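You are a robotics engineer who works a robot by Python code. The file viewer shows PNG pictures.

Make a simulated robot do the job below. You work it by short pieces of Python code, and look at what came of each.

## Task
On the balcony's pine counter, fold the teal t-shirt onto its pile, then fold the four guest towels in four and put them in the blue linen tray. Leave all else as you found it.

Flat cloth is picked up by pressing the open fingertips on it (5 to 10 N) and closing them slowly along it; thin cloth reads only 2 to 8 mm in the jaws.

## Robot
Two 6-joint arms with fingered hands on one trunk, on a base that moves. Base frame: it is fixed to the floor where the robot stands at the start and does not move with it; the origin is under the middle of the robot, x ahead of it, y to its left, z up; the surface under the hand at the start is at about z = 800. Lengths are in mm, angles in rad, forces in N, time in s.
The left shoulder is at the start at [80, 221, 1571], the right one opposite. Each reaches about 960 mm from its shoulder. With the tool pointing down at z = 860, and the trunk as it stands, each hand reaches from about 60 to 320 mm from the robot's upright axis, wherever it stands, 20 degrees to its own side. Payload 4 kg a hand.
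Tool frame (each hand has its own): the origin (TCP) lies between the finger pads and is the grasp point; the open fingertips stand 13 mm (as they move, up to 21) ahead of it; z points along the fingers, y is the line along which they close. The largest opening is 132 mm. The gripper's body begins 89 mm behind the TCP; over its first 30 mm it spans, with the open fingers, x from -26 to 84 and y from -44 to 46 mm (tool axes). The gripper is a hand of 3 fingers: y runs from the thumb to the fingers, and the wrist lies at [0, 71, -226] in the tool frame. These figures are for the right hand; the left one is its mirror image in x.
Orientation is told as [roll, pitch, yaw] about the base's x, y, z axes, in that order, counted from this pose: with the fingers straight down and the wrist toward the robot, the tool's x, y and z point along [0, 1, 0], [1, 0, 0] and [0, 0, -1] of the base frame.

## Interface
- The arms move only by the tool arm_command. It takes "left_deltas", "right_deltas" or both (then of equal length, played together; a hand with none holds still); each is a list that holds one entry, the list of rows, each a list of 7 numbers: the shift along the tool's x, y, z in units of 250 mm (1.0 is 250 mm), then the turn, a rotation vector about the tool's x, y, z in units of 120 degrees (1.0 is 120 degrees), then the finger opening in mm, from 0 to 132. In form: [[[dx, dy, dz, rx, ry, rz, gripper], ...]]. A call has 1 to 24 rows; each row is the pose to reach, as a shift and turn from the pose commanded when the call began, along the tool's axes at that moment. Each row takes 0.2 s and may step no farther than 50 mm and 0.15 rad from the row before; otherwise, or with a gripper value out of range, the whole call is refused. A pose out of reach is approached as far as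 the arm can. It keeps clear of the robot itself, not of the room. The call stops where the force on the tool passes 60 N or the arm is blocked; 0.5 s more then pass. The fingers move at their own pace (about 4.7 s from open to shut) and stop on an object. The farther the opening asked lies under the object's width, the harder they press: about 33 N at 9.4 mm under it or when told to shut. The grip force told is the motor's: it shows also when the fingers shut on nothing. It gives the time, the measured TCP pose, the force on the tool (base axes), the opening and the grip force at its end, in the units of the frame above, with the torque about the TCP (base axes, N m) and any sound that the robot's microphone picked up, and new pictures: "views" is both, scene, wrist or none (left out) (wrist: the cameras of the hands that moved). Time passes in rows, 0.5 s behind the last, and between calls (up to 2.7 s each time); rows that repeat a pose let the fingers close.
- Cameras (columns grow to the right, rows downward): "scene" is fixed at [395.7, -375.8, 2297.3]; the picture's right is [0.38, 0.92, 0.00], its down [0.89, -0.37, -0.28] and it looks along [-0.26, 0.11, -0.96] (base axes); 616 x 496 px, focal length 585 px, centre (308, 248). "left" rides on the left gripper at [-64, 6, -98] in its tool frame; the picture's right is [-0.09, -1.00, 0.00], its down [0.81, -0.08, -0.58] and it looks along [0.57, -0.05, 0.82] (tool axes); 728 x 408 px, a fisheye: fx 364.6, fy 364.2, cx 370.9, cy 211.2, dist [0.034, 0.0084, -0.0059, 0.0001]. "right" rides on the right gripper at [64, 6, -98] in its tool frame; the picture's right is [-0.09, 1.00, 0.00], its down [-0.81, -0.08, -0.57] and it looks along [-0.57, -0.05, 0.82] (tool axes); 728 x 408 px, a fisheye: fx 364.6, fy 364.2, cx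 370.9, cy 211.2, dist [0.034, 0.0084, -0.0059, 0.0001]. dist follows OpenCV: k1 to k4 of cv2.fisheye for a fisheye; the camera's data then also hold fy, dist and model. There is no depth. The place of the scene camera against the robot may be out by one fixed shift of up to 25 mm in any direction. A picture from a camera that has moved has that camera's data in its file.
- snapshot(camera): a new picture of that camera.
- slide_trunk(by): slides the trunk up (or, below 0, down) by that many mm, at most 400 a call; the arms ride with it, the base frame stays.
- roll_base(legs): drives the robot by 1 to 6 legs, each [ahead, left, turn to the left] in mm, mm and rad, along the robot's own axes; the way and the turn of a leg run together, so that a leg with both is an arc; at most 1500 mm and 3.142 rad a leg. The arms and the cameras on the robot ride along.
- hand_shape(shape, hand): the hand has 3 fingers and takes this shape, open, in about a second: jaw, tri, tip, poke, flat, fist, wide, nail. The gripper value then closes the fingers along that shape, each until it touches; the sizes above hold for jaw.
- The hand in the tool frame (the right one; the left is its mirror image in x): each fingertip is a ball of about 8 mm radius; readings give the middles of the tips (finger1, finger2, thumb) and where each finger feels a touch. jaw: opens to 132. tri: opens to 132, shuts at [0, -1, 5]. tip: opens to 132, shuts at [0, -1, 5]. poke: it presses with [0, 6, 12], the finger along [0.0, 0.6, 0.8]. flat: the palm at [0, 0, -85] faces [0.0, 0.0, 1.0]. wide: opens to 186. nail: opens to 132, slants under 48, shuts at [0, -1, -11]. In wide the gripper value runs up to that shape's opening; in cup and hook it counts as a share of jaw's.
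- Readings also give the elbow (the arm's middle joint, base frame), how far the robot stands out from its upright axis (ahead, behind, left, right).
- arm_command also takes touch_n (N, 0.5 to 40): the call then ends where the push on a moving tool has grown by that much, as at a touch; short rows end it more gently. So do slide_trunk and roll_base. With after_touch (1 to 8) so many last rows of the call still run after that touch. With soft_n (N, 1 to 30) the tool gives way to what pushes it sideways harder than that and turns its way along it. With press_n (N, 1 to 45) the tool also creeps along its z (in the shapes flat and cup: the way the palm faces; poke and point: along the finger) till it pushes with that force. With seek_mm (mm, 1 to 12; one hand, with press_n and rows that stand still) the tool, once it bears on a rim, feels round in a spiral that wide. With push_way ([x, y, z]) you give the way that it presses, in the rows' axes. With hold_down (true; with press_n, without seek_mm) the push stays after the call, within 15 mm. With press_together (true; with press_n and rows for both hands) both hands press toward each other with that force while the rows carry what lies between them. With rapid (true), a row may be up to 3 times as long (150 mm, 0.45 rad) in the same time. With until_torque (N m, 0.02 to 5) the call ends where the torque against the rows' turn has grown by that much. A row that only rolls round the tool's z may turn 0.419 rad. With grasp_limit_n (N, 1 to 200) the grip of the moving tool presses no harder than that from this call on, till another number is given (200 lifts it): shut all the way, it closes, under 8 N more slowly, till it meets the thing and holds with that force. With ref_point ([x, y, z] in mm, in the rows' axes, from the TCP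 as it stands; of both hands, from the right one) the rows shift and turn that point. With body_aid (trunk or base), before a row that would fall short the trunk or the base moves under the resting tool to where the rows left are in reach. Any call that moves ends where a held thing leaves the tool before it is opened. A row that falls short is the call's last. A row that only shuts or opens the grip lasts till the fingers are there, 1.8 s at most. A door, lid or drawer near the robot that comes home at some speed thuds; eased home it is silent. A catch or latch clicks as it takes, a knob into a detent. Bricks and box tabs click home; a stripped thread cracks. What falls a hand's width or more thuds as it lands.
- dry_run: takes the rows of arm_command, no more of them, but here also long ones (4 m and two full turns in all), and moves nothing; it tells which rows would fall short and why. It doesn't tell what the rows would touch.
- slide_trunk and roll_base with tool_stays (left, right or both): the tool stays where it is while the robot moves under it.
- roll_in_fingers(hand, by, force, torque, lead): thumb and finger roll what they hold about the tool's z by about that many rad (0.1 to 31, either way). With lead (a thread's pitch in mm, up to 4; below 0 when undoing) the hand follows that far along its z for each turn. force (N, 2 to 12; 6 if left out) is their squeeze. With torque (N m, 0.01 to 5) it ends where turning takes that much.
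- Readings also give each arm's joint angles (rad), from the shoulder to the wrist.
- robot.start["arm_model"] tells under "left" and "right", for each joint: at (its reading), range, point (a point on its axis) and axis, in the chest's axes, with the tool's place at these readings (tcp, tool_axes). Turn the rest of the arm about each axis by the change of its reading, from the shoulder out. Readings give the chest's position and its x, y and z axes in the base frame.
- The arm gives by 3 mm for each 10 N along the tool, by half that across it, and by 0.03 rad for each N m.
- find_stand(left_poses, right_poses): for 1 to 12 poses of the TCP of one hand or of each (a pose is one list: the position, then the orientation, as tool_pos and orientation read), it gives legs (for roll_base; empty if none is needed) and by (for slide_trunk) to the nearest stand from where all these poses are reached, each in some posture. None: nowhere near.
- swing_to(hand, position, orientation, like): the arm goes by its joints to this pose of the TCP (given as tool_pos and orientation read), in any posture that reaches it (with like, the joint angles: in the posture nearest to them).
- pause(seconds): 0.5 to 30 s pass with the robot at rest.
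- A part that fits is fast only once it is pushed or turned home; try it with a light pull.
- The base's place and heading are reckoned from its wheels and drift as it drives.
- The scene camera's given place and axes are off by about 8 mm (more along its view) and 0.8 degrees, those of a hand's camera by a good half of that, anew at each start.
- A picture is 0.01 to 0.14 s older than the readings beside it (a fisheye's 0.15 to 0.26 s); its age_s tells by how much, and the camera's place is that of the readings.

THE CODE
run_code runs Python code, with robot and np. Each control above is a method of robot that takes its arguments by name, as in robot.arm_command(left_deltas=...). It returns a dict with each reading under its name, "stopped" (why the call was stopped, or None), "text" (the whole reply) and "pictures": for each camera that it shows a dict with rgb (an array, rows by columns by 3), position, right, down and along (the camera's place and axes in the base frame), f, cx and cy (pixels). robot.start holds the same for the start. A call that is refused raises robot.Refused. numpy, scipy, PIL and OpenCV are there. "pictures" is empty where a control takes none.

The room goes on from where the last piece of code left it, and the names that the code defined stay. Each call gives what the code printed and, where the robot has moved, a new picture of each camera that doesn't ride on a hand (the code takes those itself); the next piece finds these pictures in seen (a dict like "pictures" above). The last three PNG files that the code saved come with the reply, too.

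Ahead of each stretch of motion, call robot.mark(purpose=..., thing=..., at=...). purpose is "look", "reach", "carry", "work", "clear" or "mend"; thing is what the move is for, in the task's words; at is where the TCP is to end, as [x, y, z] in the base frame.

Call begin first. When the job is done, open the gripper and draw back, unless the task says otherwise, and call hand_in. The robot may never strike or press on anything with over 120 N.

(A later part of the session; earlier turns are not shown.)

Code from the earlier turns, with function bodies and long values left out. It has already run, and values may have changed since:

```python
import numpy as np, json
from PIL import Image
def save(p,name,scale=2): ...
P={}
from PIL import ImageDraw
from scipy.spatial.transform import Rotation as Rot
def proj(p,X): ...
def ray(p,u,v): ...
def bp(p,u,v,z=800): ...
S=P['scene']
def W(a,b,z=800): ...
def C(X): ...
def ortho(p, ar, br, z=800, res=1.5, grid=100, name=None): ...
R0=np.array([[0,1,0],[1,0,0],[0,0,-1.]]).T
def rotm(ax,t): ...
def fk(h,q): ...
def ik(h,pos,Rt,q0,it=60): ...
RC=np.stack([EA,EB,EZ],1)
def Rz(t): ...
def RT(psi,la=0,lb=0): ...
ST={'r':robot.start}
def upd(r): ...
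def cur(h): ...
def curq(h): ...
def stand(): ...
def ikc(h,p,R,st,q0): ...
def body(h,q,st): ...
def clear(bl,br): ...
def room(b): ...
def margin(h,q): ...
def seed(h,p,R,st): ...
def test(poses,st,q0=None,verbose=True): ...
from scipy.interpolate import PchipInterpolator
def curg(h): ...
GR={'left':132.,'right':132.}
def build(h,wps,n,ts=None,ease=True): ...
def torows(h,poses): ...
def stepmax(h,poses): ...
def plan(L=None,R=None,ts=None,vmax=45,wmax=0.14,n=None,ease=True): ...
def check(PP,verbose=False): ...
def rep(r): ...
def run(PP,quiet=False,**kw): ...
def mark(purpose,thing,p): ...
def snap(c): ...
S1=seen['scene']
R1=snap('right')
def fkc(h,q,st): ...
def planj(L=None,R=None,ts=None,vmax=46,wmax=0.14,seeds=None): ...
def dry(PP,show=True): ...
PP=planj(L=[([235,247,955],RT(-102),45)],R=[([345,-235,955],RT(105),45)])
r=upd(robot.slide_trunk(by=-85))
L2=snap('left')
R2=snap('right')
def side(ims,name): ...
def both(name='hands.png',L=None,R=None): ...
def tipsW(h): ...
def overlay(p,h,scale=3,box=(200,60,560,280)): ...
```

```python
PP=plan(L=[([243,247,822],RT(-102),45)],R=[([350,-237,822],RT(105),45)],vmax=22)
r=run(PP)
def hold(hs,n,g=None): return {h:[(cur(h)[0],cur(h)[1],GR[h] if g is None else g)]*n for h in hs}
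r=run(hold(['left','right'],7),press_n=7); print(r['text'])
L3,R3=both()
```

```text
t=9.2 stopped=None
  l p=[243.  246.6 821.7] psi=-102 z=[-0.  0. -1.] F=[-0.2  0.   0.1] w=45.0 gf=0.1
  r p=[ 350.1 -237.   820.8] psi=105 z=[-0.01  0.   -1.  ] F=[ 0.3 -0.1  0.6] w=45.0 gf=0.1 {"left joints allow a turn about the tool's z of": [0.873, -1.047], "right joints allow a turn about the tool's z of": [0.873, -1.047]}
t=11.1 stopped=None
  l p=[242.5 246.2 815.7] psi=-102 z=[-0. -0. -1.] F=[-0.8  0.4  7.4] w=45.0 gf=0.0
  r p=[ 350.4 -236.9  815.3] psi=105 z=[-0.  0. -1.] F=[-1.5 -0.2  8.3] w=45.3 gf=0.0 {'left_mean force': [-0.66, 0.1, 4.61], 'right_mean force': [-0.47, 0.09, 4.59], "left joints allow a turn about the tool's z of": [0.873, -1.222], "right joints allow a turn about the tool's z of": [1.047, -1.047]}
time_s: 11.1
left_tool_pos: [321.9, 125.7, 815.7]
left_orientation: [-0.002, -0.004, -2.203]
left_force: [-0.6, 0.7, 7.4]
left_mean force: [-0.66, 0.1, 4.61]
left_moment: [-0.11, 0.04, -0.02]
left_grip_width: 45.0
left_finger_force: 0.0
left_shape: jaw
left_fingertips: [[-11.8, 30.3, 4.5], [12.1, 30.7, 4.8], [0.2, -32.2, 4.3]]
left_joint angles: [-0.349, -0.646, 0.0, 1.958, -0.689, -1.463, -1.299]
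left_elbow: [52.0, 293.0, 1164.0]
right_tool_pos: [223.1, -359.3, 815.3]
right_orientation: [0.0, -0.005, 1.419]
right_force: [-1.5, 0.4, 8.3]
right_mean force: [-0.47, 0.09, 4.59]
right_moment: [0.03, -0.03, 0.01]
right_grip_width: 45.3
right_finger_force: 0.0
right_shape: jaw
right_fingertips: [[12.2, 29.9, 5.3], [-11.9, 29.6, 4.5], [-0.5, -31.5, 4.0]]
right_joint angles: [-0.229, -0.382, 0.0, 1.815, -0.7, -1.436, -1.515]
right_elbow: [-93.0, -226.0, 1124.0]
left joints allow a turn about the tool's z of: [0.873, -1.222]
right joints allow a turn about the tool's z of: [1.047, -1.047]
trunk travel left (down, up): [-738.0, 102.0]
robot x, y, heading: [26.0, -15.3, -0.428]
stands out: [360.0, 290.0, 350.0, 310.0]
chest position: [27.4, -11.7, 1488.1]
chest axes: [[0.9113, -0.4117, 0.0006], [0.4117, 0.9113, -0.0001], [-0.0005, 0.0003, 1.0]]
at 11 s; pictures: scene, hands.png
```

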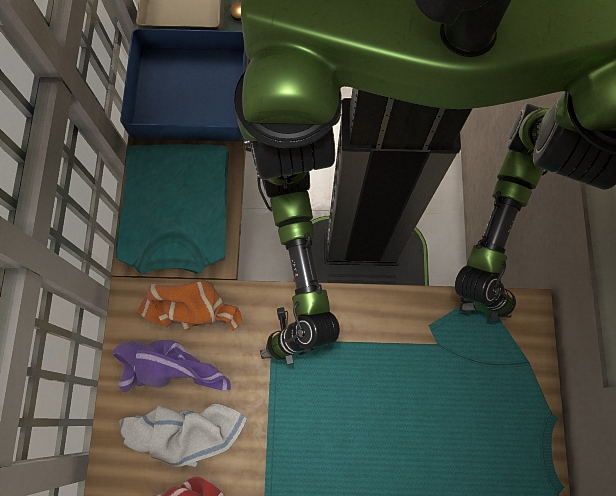

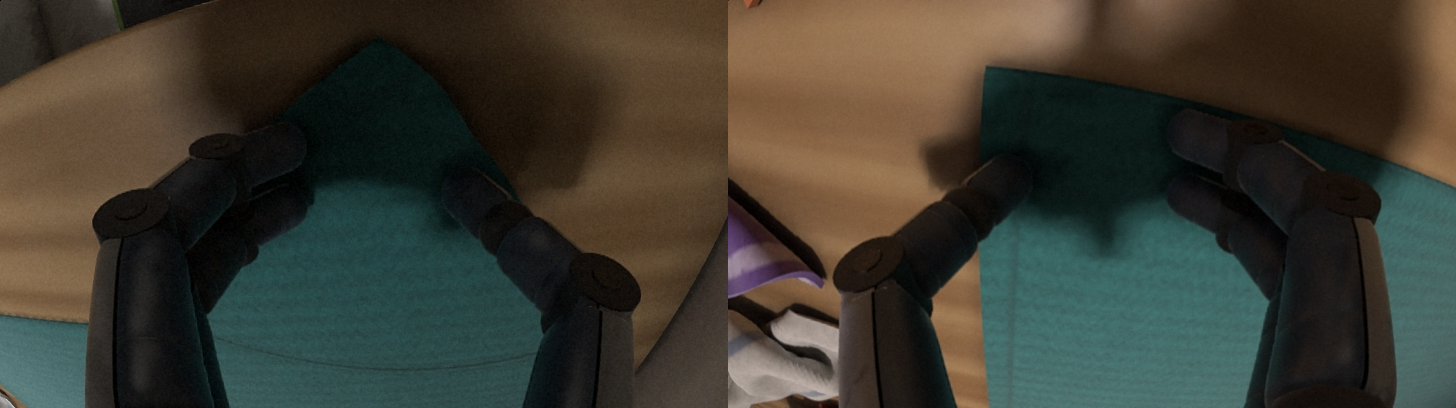

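```python
def closing(shifts,n=9,extra=2):
    PP={}
    for h,s in shifts.items():
        p,R=cur(h); g=GR[h]; s=np.array([s[0],s[1],0.])
        PP[h]=[(p+s*min(1,(i+1)/n),R,max(0,g*(1-(i+1)/n))) for i in range(n+extra)]
    return PP
r=run(closing({'left':(12,-2),'right':(-5,20)}),press_n=7)
print(r['left_fingertips'],r['right_fingertips'])
L4,R4=both()
```

```text
t=13.7 stopped=None
  l p=[254.2 244.4 811.8] psi=-102 z=[-0. -0. -1.] F=[-1.7 -1.   8.5] w=6.0 gf=33.2
  r p=[ 345.3 -217.6  811.8] psi=105 z=[-0.  0. -1.] F=[ 1.3 -2.2  7.2] w=9.3 gf=33.2 {'left_mean force': [-1.63, -0.18, 5.44], 'right_mean force': [0.12, -2.02, 5.9], "left joints allow a turn about the tool's z of": [0.873, -1.222], "right joints allow a turn about the tool's z of": [0.873, -1.222]}
[[-11.2, 1.9, 0.1], [12.8, 2.9, 2.1], [-0.1, -2.9, -1.3]] [[12.3, 4.5, 1.5], [-11.8, 5.4, 2.4], [0.5, -5.4, -1.1]]
at 14 s; pictures: scene, hands.png
```

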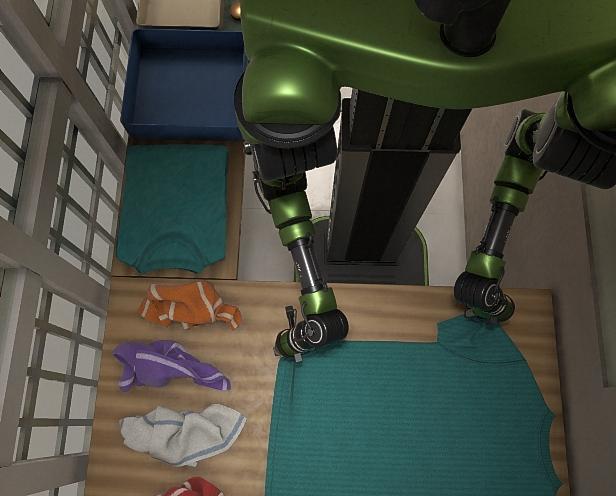

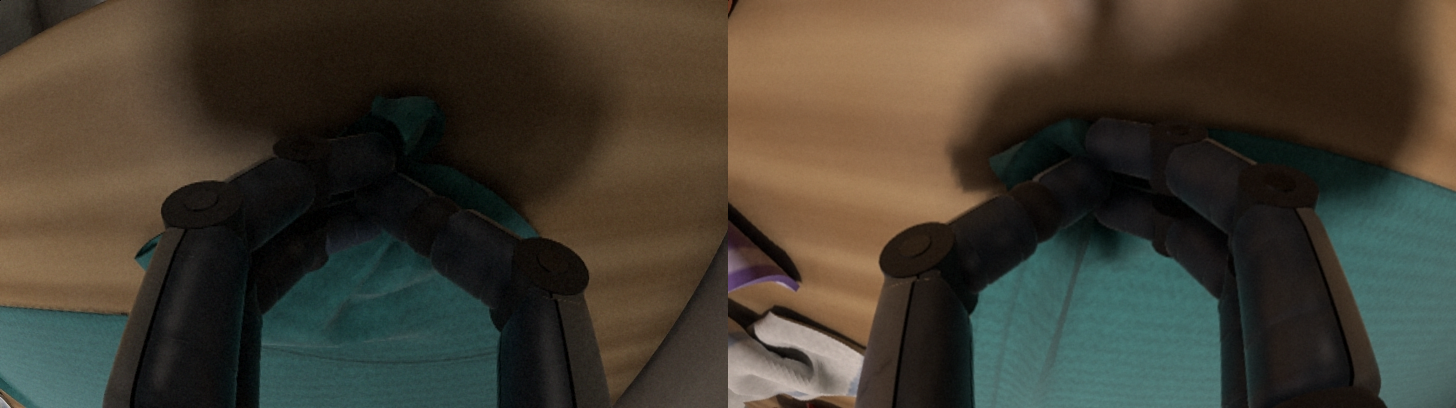

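```python
def arc(h,end,apex,psi,lean,n=6,g=0,lean0=(0,0)):
    p,R=cur(h); end=np.array(end,float); wps=[]
    for k in range(1,n+1):
        t=np.pi*k/n; s=(1-np.cos(t))/2
        q=p+(end-p)*s; q[2]+=apex*np.sin(t)
        l=np.array(lean0)+(np.array(lean)-np.array(lean0))*k/n
        wps.append((q,RT(psi,*l),g))
    return wps
mark('work','teal t-shirt',[630,247,832])
PP=plan(L=arc('left',[630,247,832],160,-102,(14,0),n=8),R=arc('right',[529,-217,828],72,105,(24,0),n=8),n=24)
w=check(PP); ok=dry(PP,False); print(stepmax('left',PP['left']))
if ok and w['e']<1:
    r=run(PP); L5,R5=both(); save(snap('scene'),'a.png')
```

```text
rows 24 {'e': 0.29, 'clr': 213.48, 'm': 0.09, 'L': 98.0, 'B': 230.0, 'W': 406.0, 'Z': 88.0, 'dq': 0.14} {'left': array([-0.1,  0.6,  0.6, -0.7, -1.4, -1.6]), 'right': array([-0.2,  0.4,  1. , -0.6, -1.6, -1.8])}
[np.float64(33.20178329233722), np.float64(0.013703902083862374)]
t=20.0 stopped=None
  l p=[630.7 247.1 829.8] psi=-102 z=[-0.24  0.   -0.97] F=[-0.3  0.7 -0.4] w=2.7 gf=32.6
  r p=[ 529.1 -216.6  824.9] psi=104 z=[-0.41  0.   -0.91] F=[ 0.1 -0.2  0.7] w=6.6 gf=33.1 {"left joints allow a turn about the tool's z of": [1.222, -0.175], "right joints allow a turn about the tool's z of": [0.698, -1.047]}
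at 20 s; pictures: scene, hands.png, a.png
```

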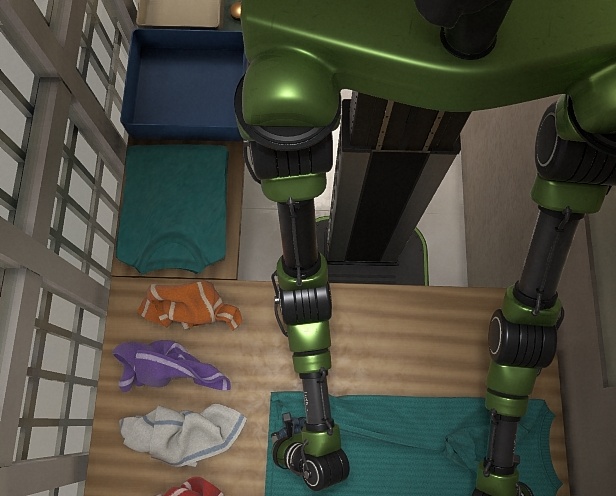

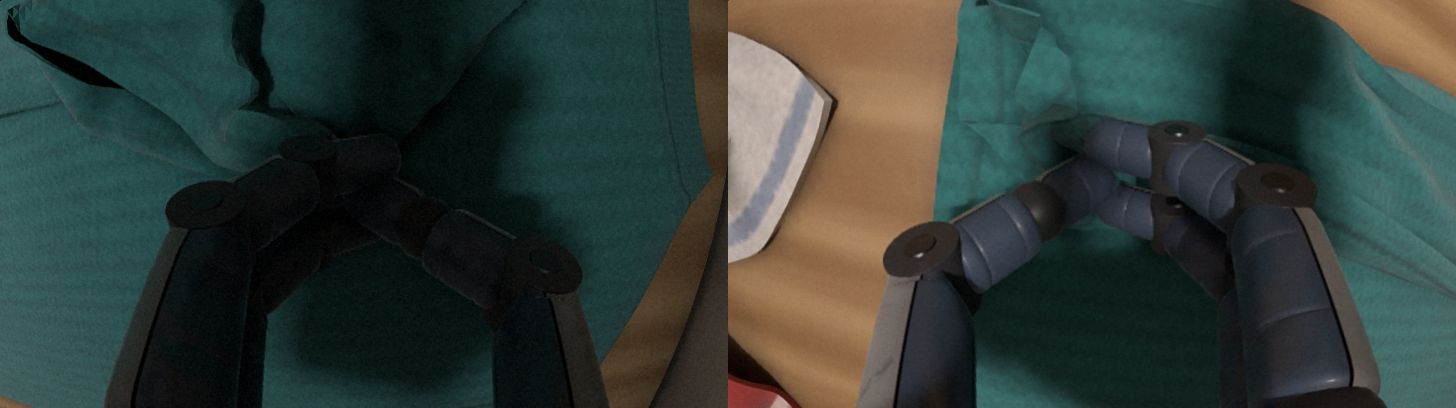

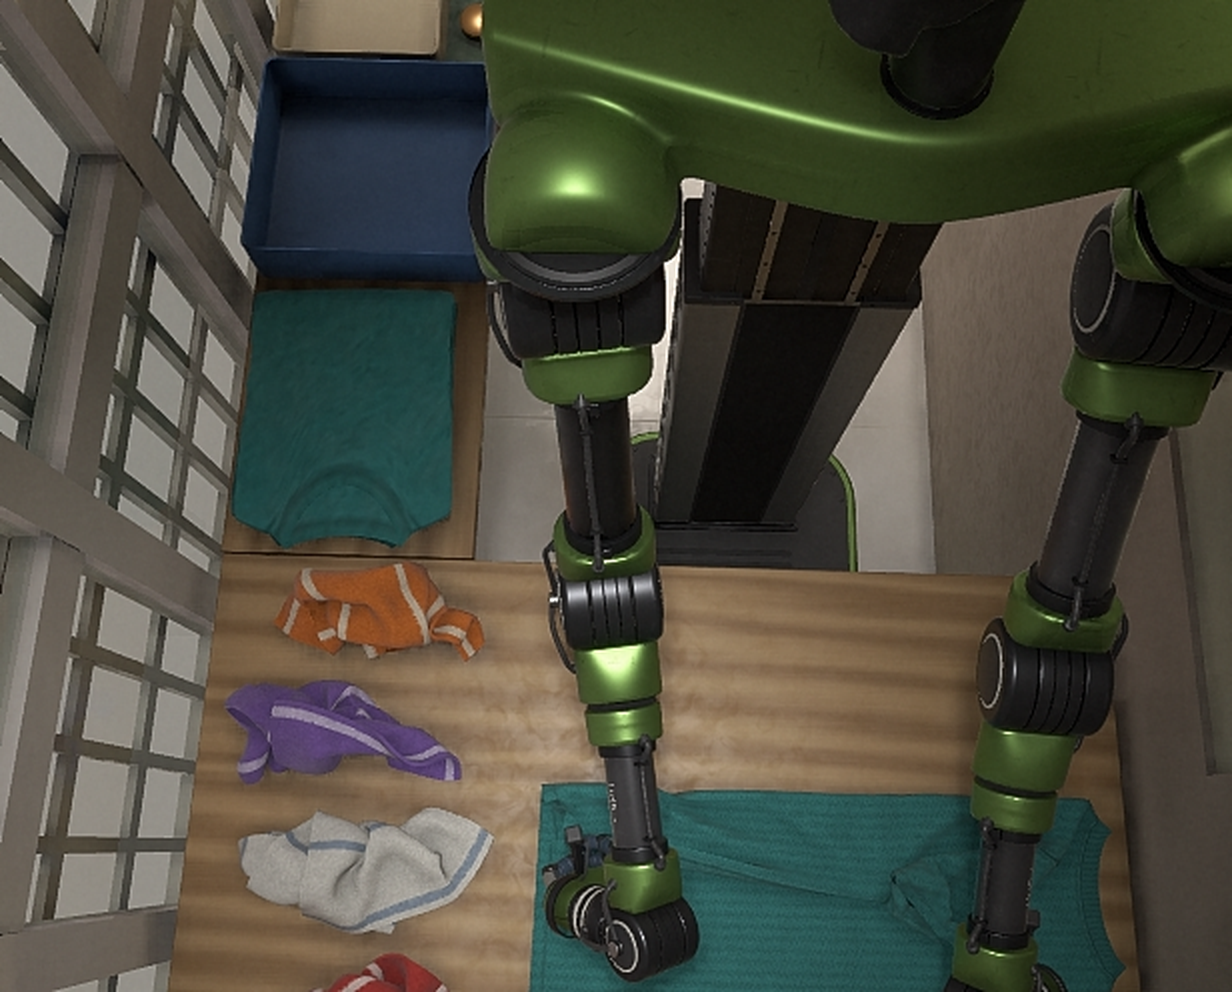

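```python
def gam(I,g=0.6): return I.point(lambda v:min(255,int(255*(v/255)**g)))
gam(ortho(snap('scene'),(380,720),(-350,480),z=803,res=0.6,grid=50),0.75).save('a.png')
gam(ortho(L5,(500,1000),(0,480),z=803,res=0.6,grid=50)).save('b.png')
gam(ortho(R5,(400,900),(-380,100),z=803,res=0.6,grid=50)).save('c.png')
```

```text
at 20 s; pictures: a.png, b.png, c.png
```

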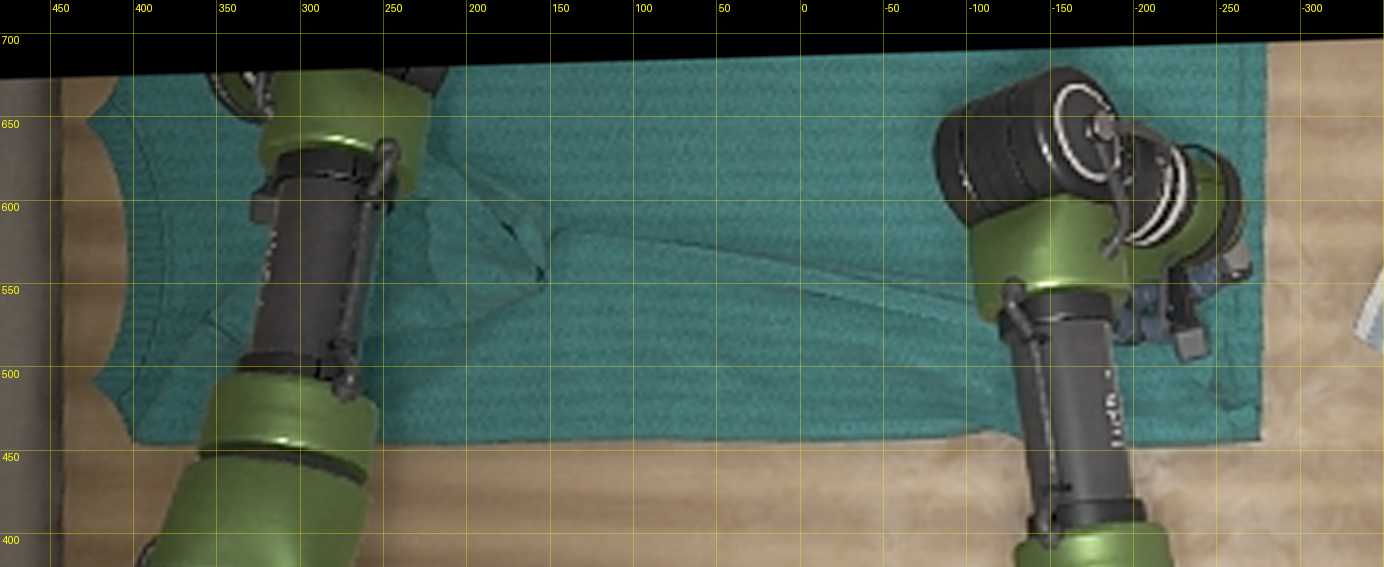

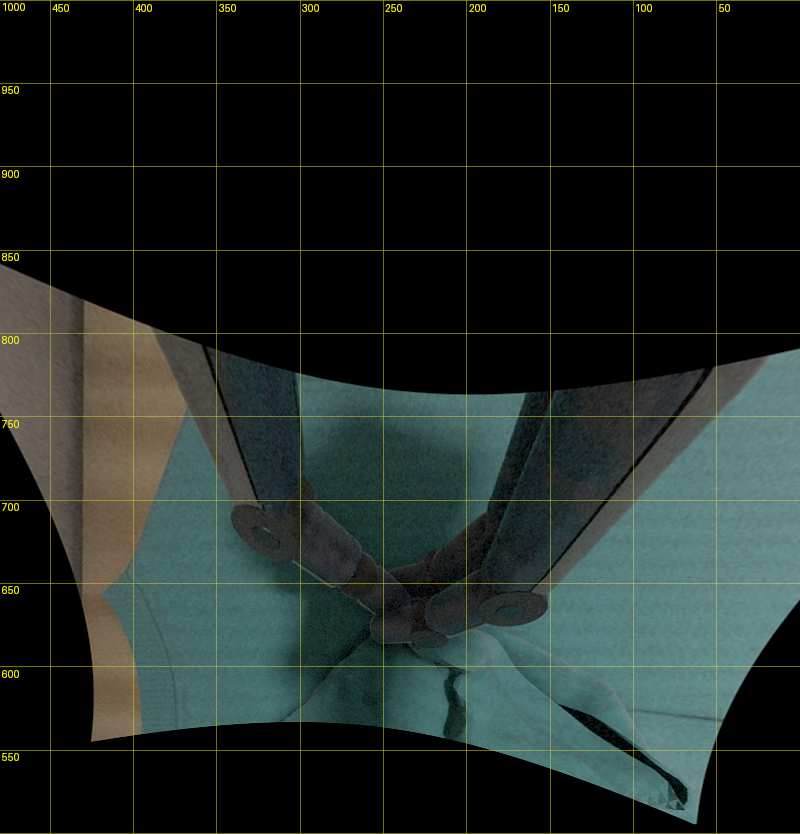

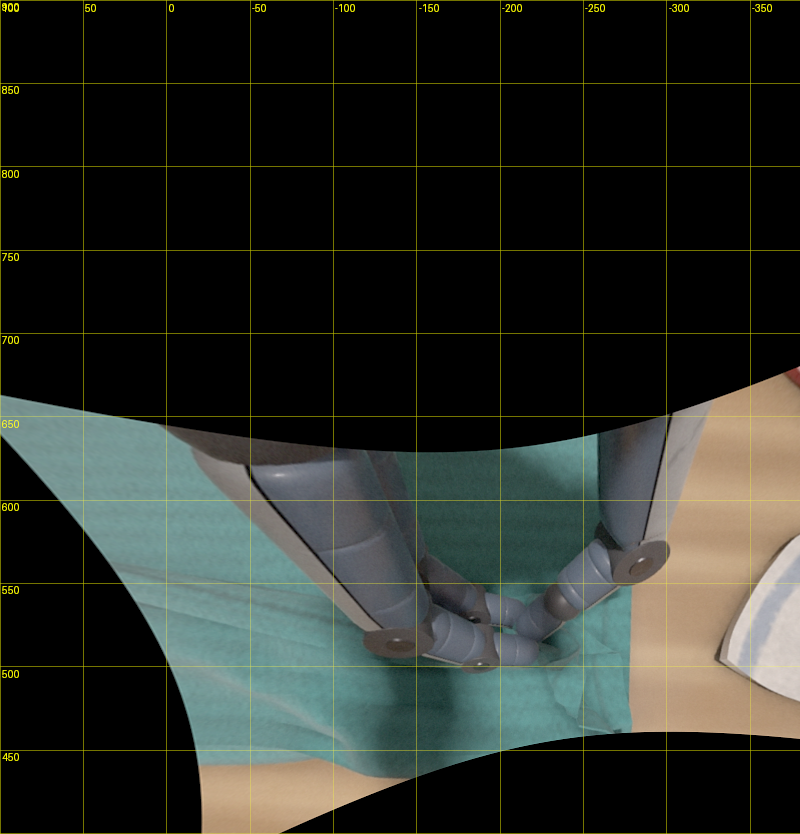

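```python
mark('clear','teal t-shirt',[730,200,995])
pl,Rl=cur('left'); pr,Rr=cur('right')
PP=plan(L=[(pl+[2,0,-2],Rl,45),(pl+[18,-3,45],RT(-104,6),45),([730,200,995],RT(-122),45)],
        R=[(pr+[2,0,0],Rr,45),(pr+[20,-3,45],RT(105,14),45),([665,-237,995],RT(105),45)],ts=[6,10,18],n=18,ease=False)
w=check(PP); ok=dry(PP,False); print(stepmax('left',PP['left']),stepmax('right',PP['right']))
if ok and w['e']<1:
    r=run(PP); L6,R6=both(); S6=snap('scene')
    gam(ortho(S6,(380,720),(-350,480),z=803,res=0.6,grid=50),0.75).save('a.png')
    side([gam(ortho(L6,(550,1020),(0,480),z=803,res=0.7,grid=50)),gam(ortho(R6,(550,1020),(-400,80),z=803,res=0.7,grid=50))],'b.png')
```

```text
rows 18 {'e': 0.3, 'clr': 192.08, 'm': 0.32, 'L': 143.0, 'B': 185.0, 'W': 430.0, 'Z': 85.0, 'dq': 0.13} {'left': array([-0.1,  0.6,  1.1, -0.6, -1.4, -2. ]), 'right': array([-0.1,  0.5,  1.4, -0.7, -1.7, -1.9])}
[np.float64(23.407474589477587), np.float64(0.04137706044669198)] [np.float64(27.539909567670925), np.float64(0.04460591469550234)]
t=25.5 stopped=None
  l p=[729.7 199.8 994.9] psi=-122 z=[-0. -0. -1.] F=[-0.2  0.4 -0.8] w=44.7 gf=0.1
  r p=[ 665.  -237.   994.6] psi=105 z=[-0.  0. -1.] F=[0.  0.  0.1] w=45.3 gf=0.0 {"left joints allow a turn about the tool's z of": [0.873, -1.222], "right joints allow a turn about the tool's z of": [0.524, -1.047]}
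at 26 s; pictures: scene, hands.png, a.png, b.png
```

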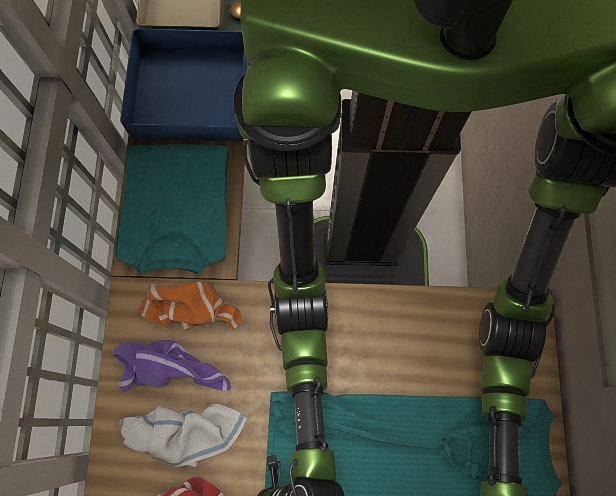

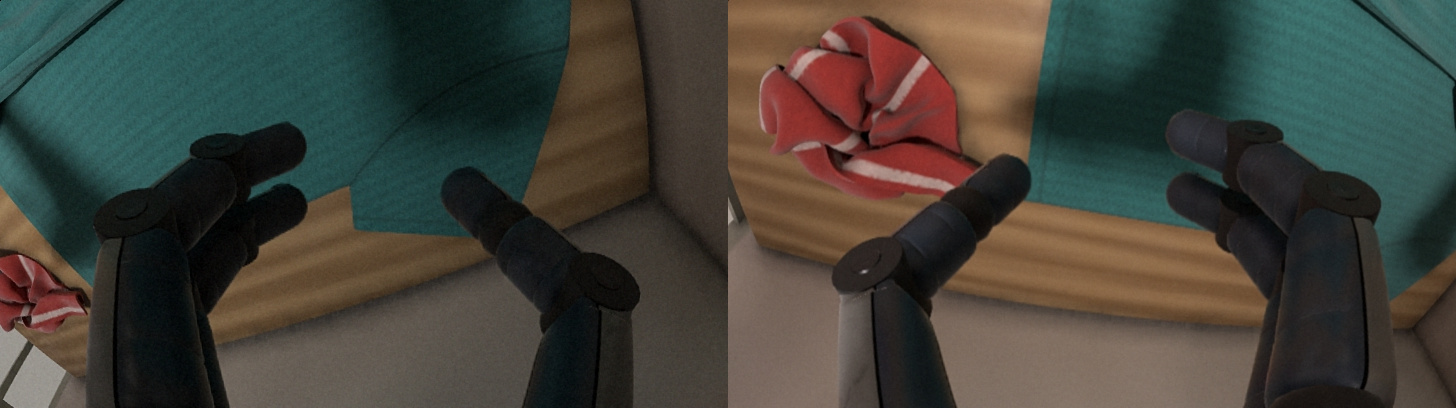

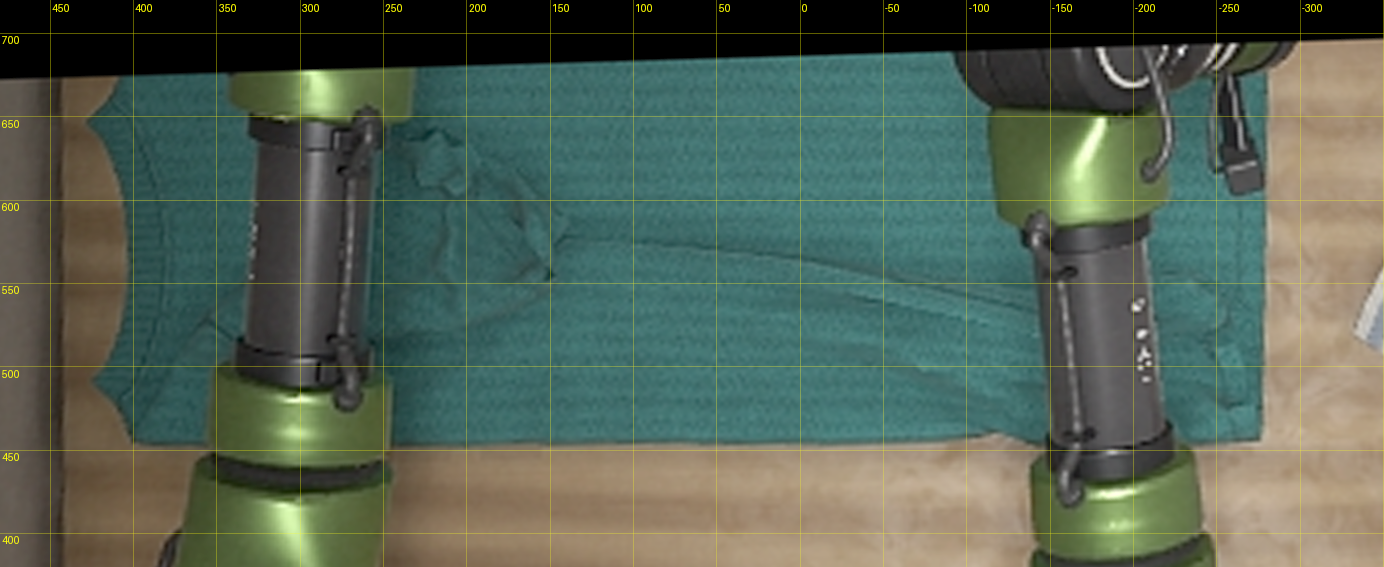

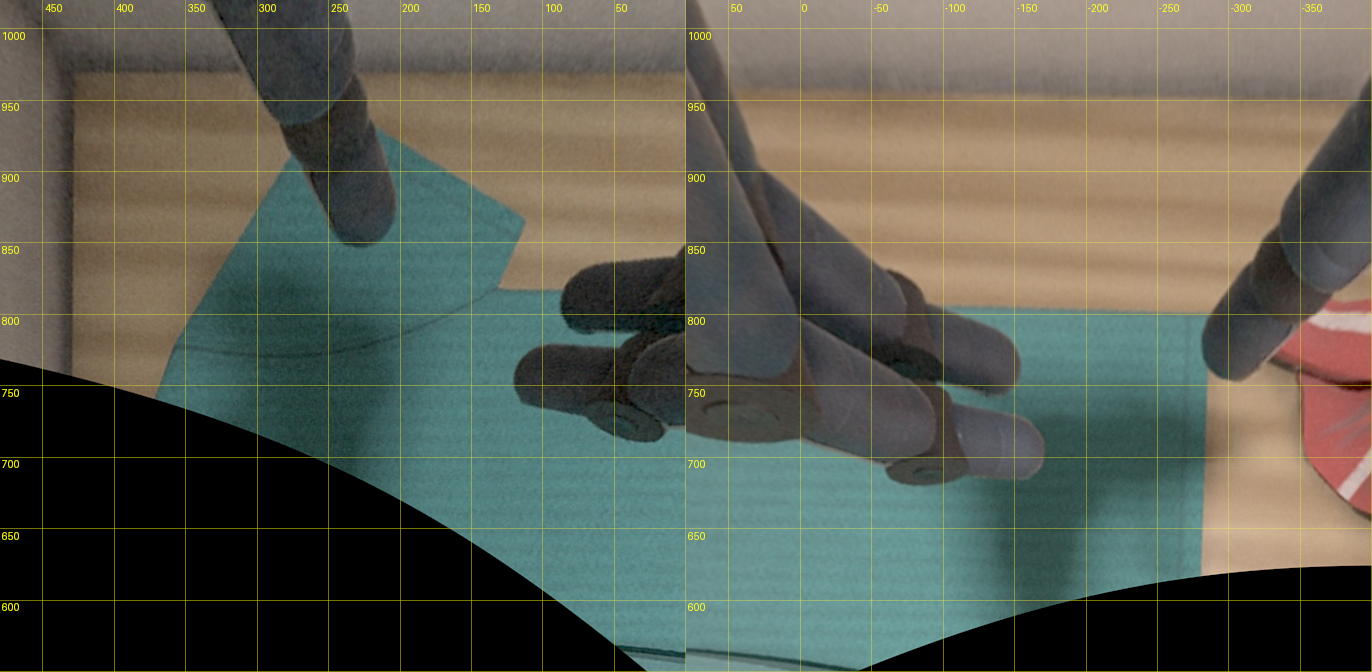

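```python
from scipy.optimize import least_squares
CAL={'left':np.zeros(6),'right':np.zeros(6),'scene':np.zeros(6)}
def fix(p,x):
    M=np.stack([p['right'],p['down'],p['along']],1); M2=M@Rot.from_rotvec(x[3:]).as_matrix()
    q=dict(p); q['position']=p['position']+M@x[:3]; q['right'],q['down'],q['along']=M2.T; return q
def toolcam(h):
    sx=1 if h=='right' else -1
    p=dict(P[h]); r=robot.start; Rr=Rot.from_euler('xyz',r[h+'_orientation']).as_matrix()@R0
    p['position']=Rr.T@(p['position']-np.array(r[h+'_tool_pos']))
    for k in ('right','down','along'): p[k]=Rr.T@p[k]
    return p
TC={h:toolcam(h) for h in ('left','right')}
tipobs=[('left',[-11.8,30.3,4.5],(200+250/3,60+255/3)),('left',[12.1,30.7,4.8],(200+252/3,60+437/3)),('left',[0.2,-32.2,4.3],(200+797/3,60+390/3)),
 ('right',[12.2,29.9,5.3],(200+785/3,60+215/3)),('right',[-11.9,29.6,4.5],(200+781/3,60+400/3)),('right',[-0.2,-32.1,3.7],(200+243/3,60+350/3)),
 ('left',[-11.3,74.4,4.9],(322/2,279/2)),('left',[0.1,-74.9,3.4],(1146/2,402/2)),('right',[0,-74.9,3.6],(347/2,375/2)),('right',[12.1,74.1,5.3],(1165/2,255/2)),('right',[-12.1,73.9,5.5],(1140/2,372/2))]
L0,R0p=P['left'],P['right']
feat=[(802,[('scene',S,(271.5,340)),('right',R0p,(7.5,146.5)),('right',R2,(286,50)),('right',R3,(258,66))]),
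 (802,[('scene',S,(481,295)),('left',L2,(375,37)),('left',L3,(378,39))]),
 (802,[('scene',S,(437.5,344)),('left',L0,(601.5,90))]),
 (802,[('scene',S,(429,326)),('left',L0,(657.5,106))]),
 (800,[('scene',S1,(552,289)),('left',L0,(477.5,381)),('left',L2,(702,8))]),
 (800,[('left',L6,(650,192)),('right',R6,(684,330))]),
 (802,[('right',R0p,(465,280)),('left',L6,(90,289))]),
 (None,[('scene',S,(246.5,417.5)),('right',R1,(244,6)),('right',R5,(104,95))]),
 (802,[('scene',S,(565,487.5)),('left',L0,(42.5,212.5))]),
]
def unpack(x): return {'left':x[0:6],'right':x[6:12],'scene':x[12:18]},x[18:].reshape(-1,3)
def resid(x):
    c,X=unpack(x); r=[]
    for h in c: r+=list(c[h][:3]/(10 if h=='scene' else 4.5))+list(c[h][3:]/np.radians(0.8 if h=='scene' else 0.5))
    for h,t,uv in tipobs: r+=list((proj(fix(TC[h],c[h]),t)-np.array(uv)+0.5)/2)
    for (z,obs),Xi in zip(feat,X):
        r.append((Xi[2]-z)/1. if z else (Xi[2]-808)/10)
        for h,p,uv in obs: r+=list((proj(fix(p,c[h]),Xi)-np.array(uv)+0.5)/(0.8 if h=='scene' else 2))
    return np.array(r)
x0=np.r_[np.zeros(18),np.concatenate([bp(o[0][1],*o[0][2],z or 808) for z,o in feat])]
sol=least_squares(resid,x0,loss='soft_l1'); c,X=unpack(sol.x)
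for h in c: print(h,c[h][:3].round(1),np.degrees(c[h][3:]).round(2))
print(sol.fun.round(1)); print([C(x).round() for x in X])
CAL=c
```

```text
left [-1.7  3.4 -0.5] [-0.13  0.52 -0.02]
right [-0.4  8.6 -0. ] [-0.11  0.06 -0.5 ]
scene [ 2.4 -1.8 23. ] [-0.12  0.    0.22]
[-0.4  0.8 -0.1 -0.3  1.  -0.  -0.1  1.9 -0.  -0.2  0.1 -1.   0.2 -0.2
  2.3 -0.1  0.   0.3 -0.1 -0.5  0.1 -0.2  0.9  0.9  0.3 -1.  -0.6  0.2
 -0.5  1.1 -0.4  0.  -0.4  1.1  0.3  0.8  0.4 -0.3  0.1 -0.1  0.2 -0.2
 -0.3  0.6  0.  -0.3  0.9  0.3 -0.5  0.1 -0.1  1.   0.1  0.9 -0.  -0.9
  0.1 -0.1 -0.2 -0.2 -0.   0.3 -0.4 -0.7 -0.8 -0.2  0.2 -0.4  0.5 -0.5
 -0.3  0.3 -0.4 -0.   0.   0.1  0.  -0.1  0.2 -2.2 -0.4  7.4  2.2  0.
  0.7 -0.1  0.5  0.1 -0.2 -0.2  0.3  0.6 -0.   0.5 -0.9]
[array([ 323., -279.,  802.]), array([198., 253., 802.]), array([323., 137., 802.]), array([277., 117., 802.]), array([176., 436., 800.]), array([981., 436., 800.]), array([ 816., -280.,  802.]), array([ 512., -329.,  808.]), array([650., 425., 802.])]
at 26 s; pictures: none, as the robot has not moved
```

```python
def snap(c):
    r=robot.snapshot(camera=c); return fix(r['pictures'][c],CAL[c])
def room(b):
    A=np.array([x[0] for x in b]);r=np.array([x[1] for x in b])
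    return dict(L=round((436-A[:,1]-r).min()),B=round((972-A[:,0]-r).min()),W=round((A[:,1]+700-r).min()),Z=round((A[:,2]-800-r)[np.r_[0:42,49:56]].min()))
mark('reach','teal t-shirt',[885,190,816])
r=upd(robot.roll_base(legs=[[125,0,0]])); rep(r); print(stand())
if not r['stopped']:
    r=upd(robot.slide_trunk(by=-120)); rep(r); print(stand())
L7,R7=both()
side([gam(ortho(L7,(720,1020),(50,400),z=802,res=0.5,grid=50)),gam(ortho(R7,(650,950),(-400,-50),z=802,res=0.5,grid=50))],'b.png')
```

```text
t=27.8 stopped=None
  l p=[856.8 199.  995.5] psi=-122 z=[ 0.  0. -1.] F=[0.1 0.2 0.3] w=44.7 gf=0.1
  r p=[ 791.3 -237.8  995.5] psi=105 z=[ 0.  0. -1.] F=[0.  0.2 0.2] w=45.3 gf=0.0 
(np.float64(160.39418602754523), np.float64(0.21234067255519554), np.float64(-0.3652978520861492), np.float64(1488.1))
t=29.7 stopped=None
  l p=[857.7 199.1 875.4] psi=-122 z=[ 0.  0. -1.] F=[-0.5 -0.   0. ] w=44.7 gf=0.1
  r p=[ 791.8 -238.3  875.4] psi=105 z=[ 0.  0. -1.] F=[ 0.4 -0.1  0.2] w=45.3 gf=0.1 
(np.float64(161.37906897120752), np.float64(0.21470441600522114), np.float64(-0.3652978520861492), np.float64(1367.8))
at 30 s; pictures: scene, hands.png, b.png
```

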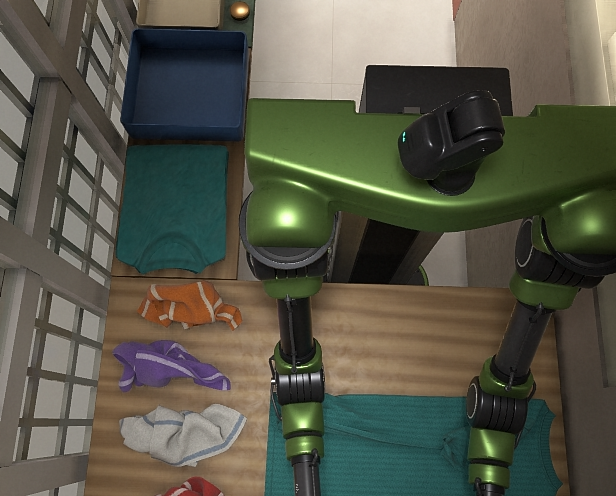

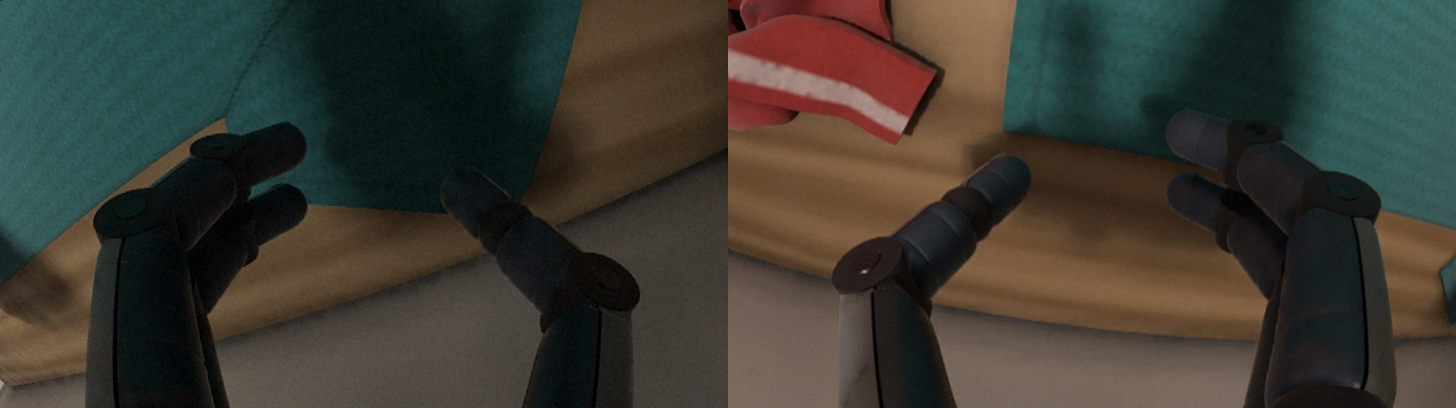

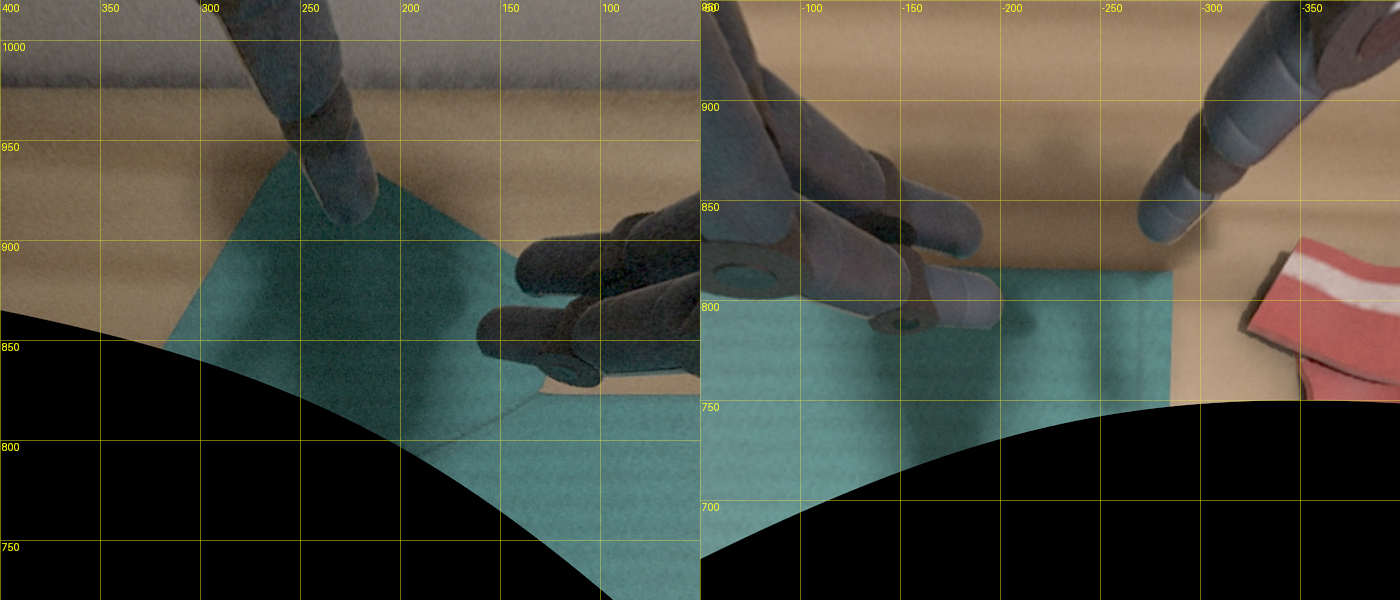

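```python
def pinch(shifts,press=7,npre=6,n=None):
    PP={}
    n=n or int(np.ceil(max(GR[h] for h in shifts)/5))
    for h,s in shifts.items():
        p,R=cur(h); g=GR[h]; s=np.array([s[0],s[1],0.])
        PP[h]=[(p,R,g)]*npre+[(p+s*min(1,(i+1)/n),R,max(0,g*(1-(i+1)/n))) for i in range(n+2)]
    return run(PP,press_n=press)
PP=plan(L=[([898,212,821],RT(-122),40)],R=[([795,-246,821],RT(105),40)],vmax=22)
w=check(PP); ok=dry(PP,False)
if ok and w['e']<1:
    r=run(PP)
    r=pinch({'left':(0,0),'right':(-5,18)}); L8,R8=both()
```

```text
rows 4 {'e': 0.23, 'clr': 198.68, 'm': 0.36, 'L': 159.0, 'B': 29.0, 'W': 409.0, 'Z': 86.0, 'dq': 0.15} {'left': array([-0.1,  0.8,  0.7, -0.7, -1.2, -1.8]), 'right': array([-0.1,  0.4,  1.2, -0.7, -1.5, -1.8])}
t=31.0 stopped=None
  l p=[896.8 211.4 820.5] psi=-122 z=[-0. -0. -1.] F=[-0.4 -0.3  0.1] w=39.9 gf=0.0
  r p=[ 795.  -245.6  821.1] psi=105 z=[-0.  0. -1.] F=[ 0.3 -0.3  0.5] w=39.0 gf=0.1 {"left joints allow a turn about the tool's z of": [0.873, -0.349], "right joints allow a turn about the tool's z of": [0.873, -1.047]}
t=34.8 stopped=stopped in row 16 (right hand): the held thing left the tool; the commanded pose is now the measured one
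  l p=[898.5 211.  813.7] psi=-122 z=[ 0.  0. -1.] F=[-1.2 -0.5  3.2] w=6.0 gf=33.1
  r p=[ 791.2 -229.2  813.8] psi=105 z=[ 0.  0. -1.] F=[-1.6 -1.6 10.6] w=0.0 gf=0.1 {'left_mean force': [-1.9, -0.66, 6.41], 'right_mean force': [-0.34, -1.75, 6.41], "left joints allow a turn about the tool's z of": [0.873, -0.175], "right joints allow a turn about the tool's z of": [1.047, -1.047], 'stopped in row 16 (right hand)': 'the held thing left the tool; the commanded pose is now the measured one'}
at 35 s; pictures: scene, hands.png
```

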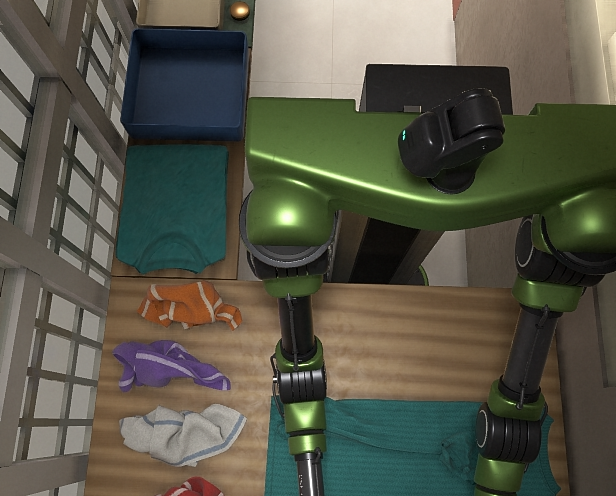

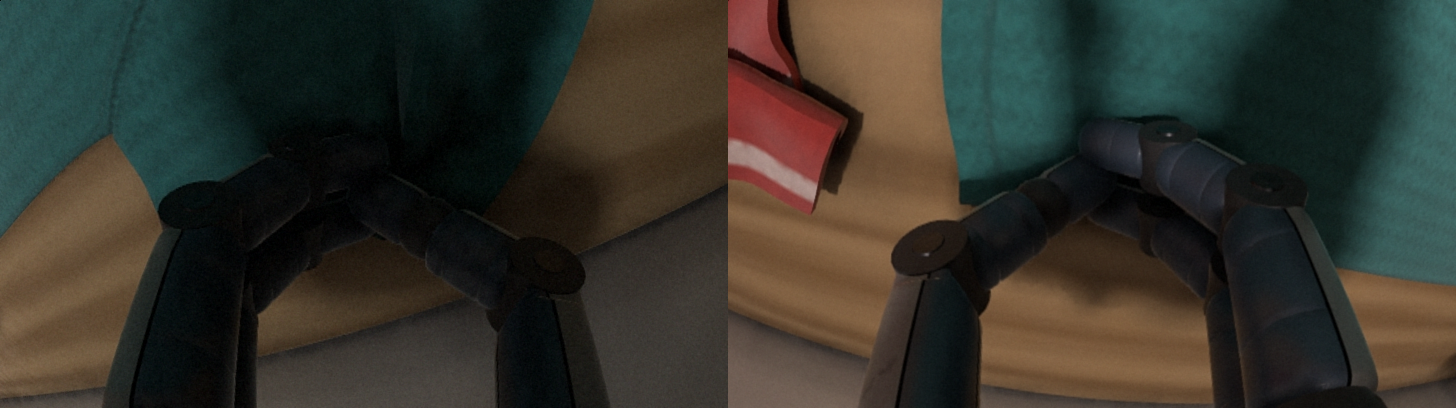

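```python
print(r['text'])
gam(ortho(snap('scene'),(380,720),(-350,480),z=803,res=0.6,grid=50),0.75).save('a.png')
side([gam(ortho(L8,(720,1020),(50,400),z=802,res=0.5,grid=50)),gam(ortho(R8,(700,900),(-380,-130),z=802,res=0.33,grid=50))],'b.png')
gam(Image.fromarray(R8['rgb']).resize((1456,816),Image.LANCZOS)).save('c.png')
```

```text
time_s: 34.8
left_tool_pos: [906.3, -174.3, 813.7]
left_orientation: [0.0, 0.0, -2.55]
left_force: [-1.3, 0.0, 3.2]
left_mean force: [-1.9, -0.66, 6.41]
left_moment: [-0.04, 0.0, -0.01]
left_grip_width: 6.0
left_finger_force: 33.1
left_shape: jaw
left_fingertips: [[-12.6, 4.6, 1.8], [11.8, 4.9, 1.4], [0.2, -0.3, -3.0]]
left_joint angles: [-0.106, 0.787, 0.0, 0.627, -0.682, -1.166, -1.82]
left_elbow: [561.0, -45.0, 1128.0]
right_tool_pos: [628.6, -532.3, 813.8]
right_orientation: [-0.003, 0.0, 1.414]
right_force: [-2.1, -0.8, 10.6]
right_mean force: [-0.34, -1.75, 6.41]
right_moment: [0.04, 0.0, -0.01]
right_grip_width: 0.0
right_finger_force: 0.1
right_shape: jaw
right_fingertips: [[12.1, 1.2, 4.1], [-12.1, 1.7, 3.7], [0.7, -2.5, 2.3]]
right_joint angles: [-0.117, 0.438, 0.0, 1.23, -0.689, -1.546, -1.747]
right_elbow: [311.0, -357.0, 1042.0]
left joints allow a turn about the tool's z of: [0.873, -0.175]
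right joints allow a turn about the tool's z of: [1.047, -1.047]
trunk travel left (down, up): [-618.0, 222.0]
robot x, y, heading: [144.5, -63.5, -0.427]
stands out: [780.0, 290.0, 300.0, 300.0]
chest position: [145.8, -64.8, 1368.1]
chest axes: [[0.9109, -0.4127, -0.0007], [0.4127, 0.9109, 0.0], [0.0007, -0.0003, 1.0]]
stopped in row 16 (right hand): the held thing left the tool; the commanded pose is now the measured one
at 35 s; pictures: a.png, b.png, c.png
```

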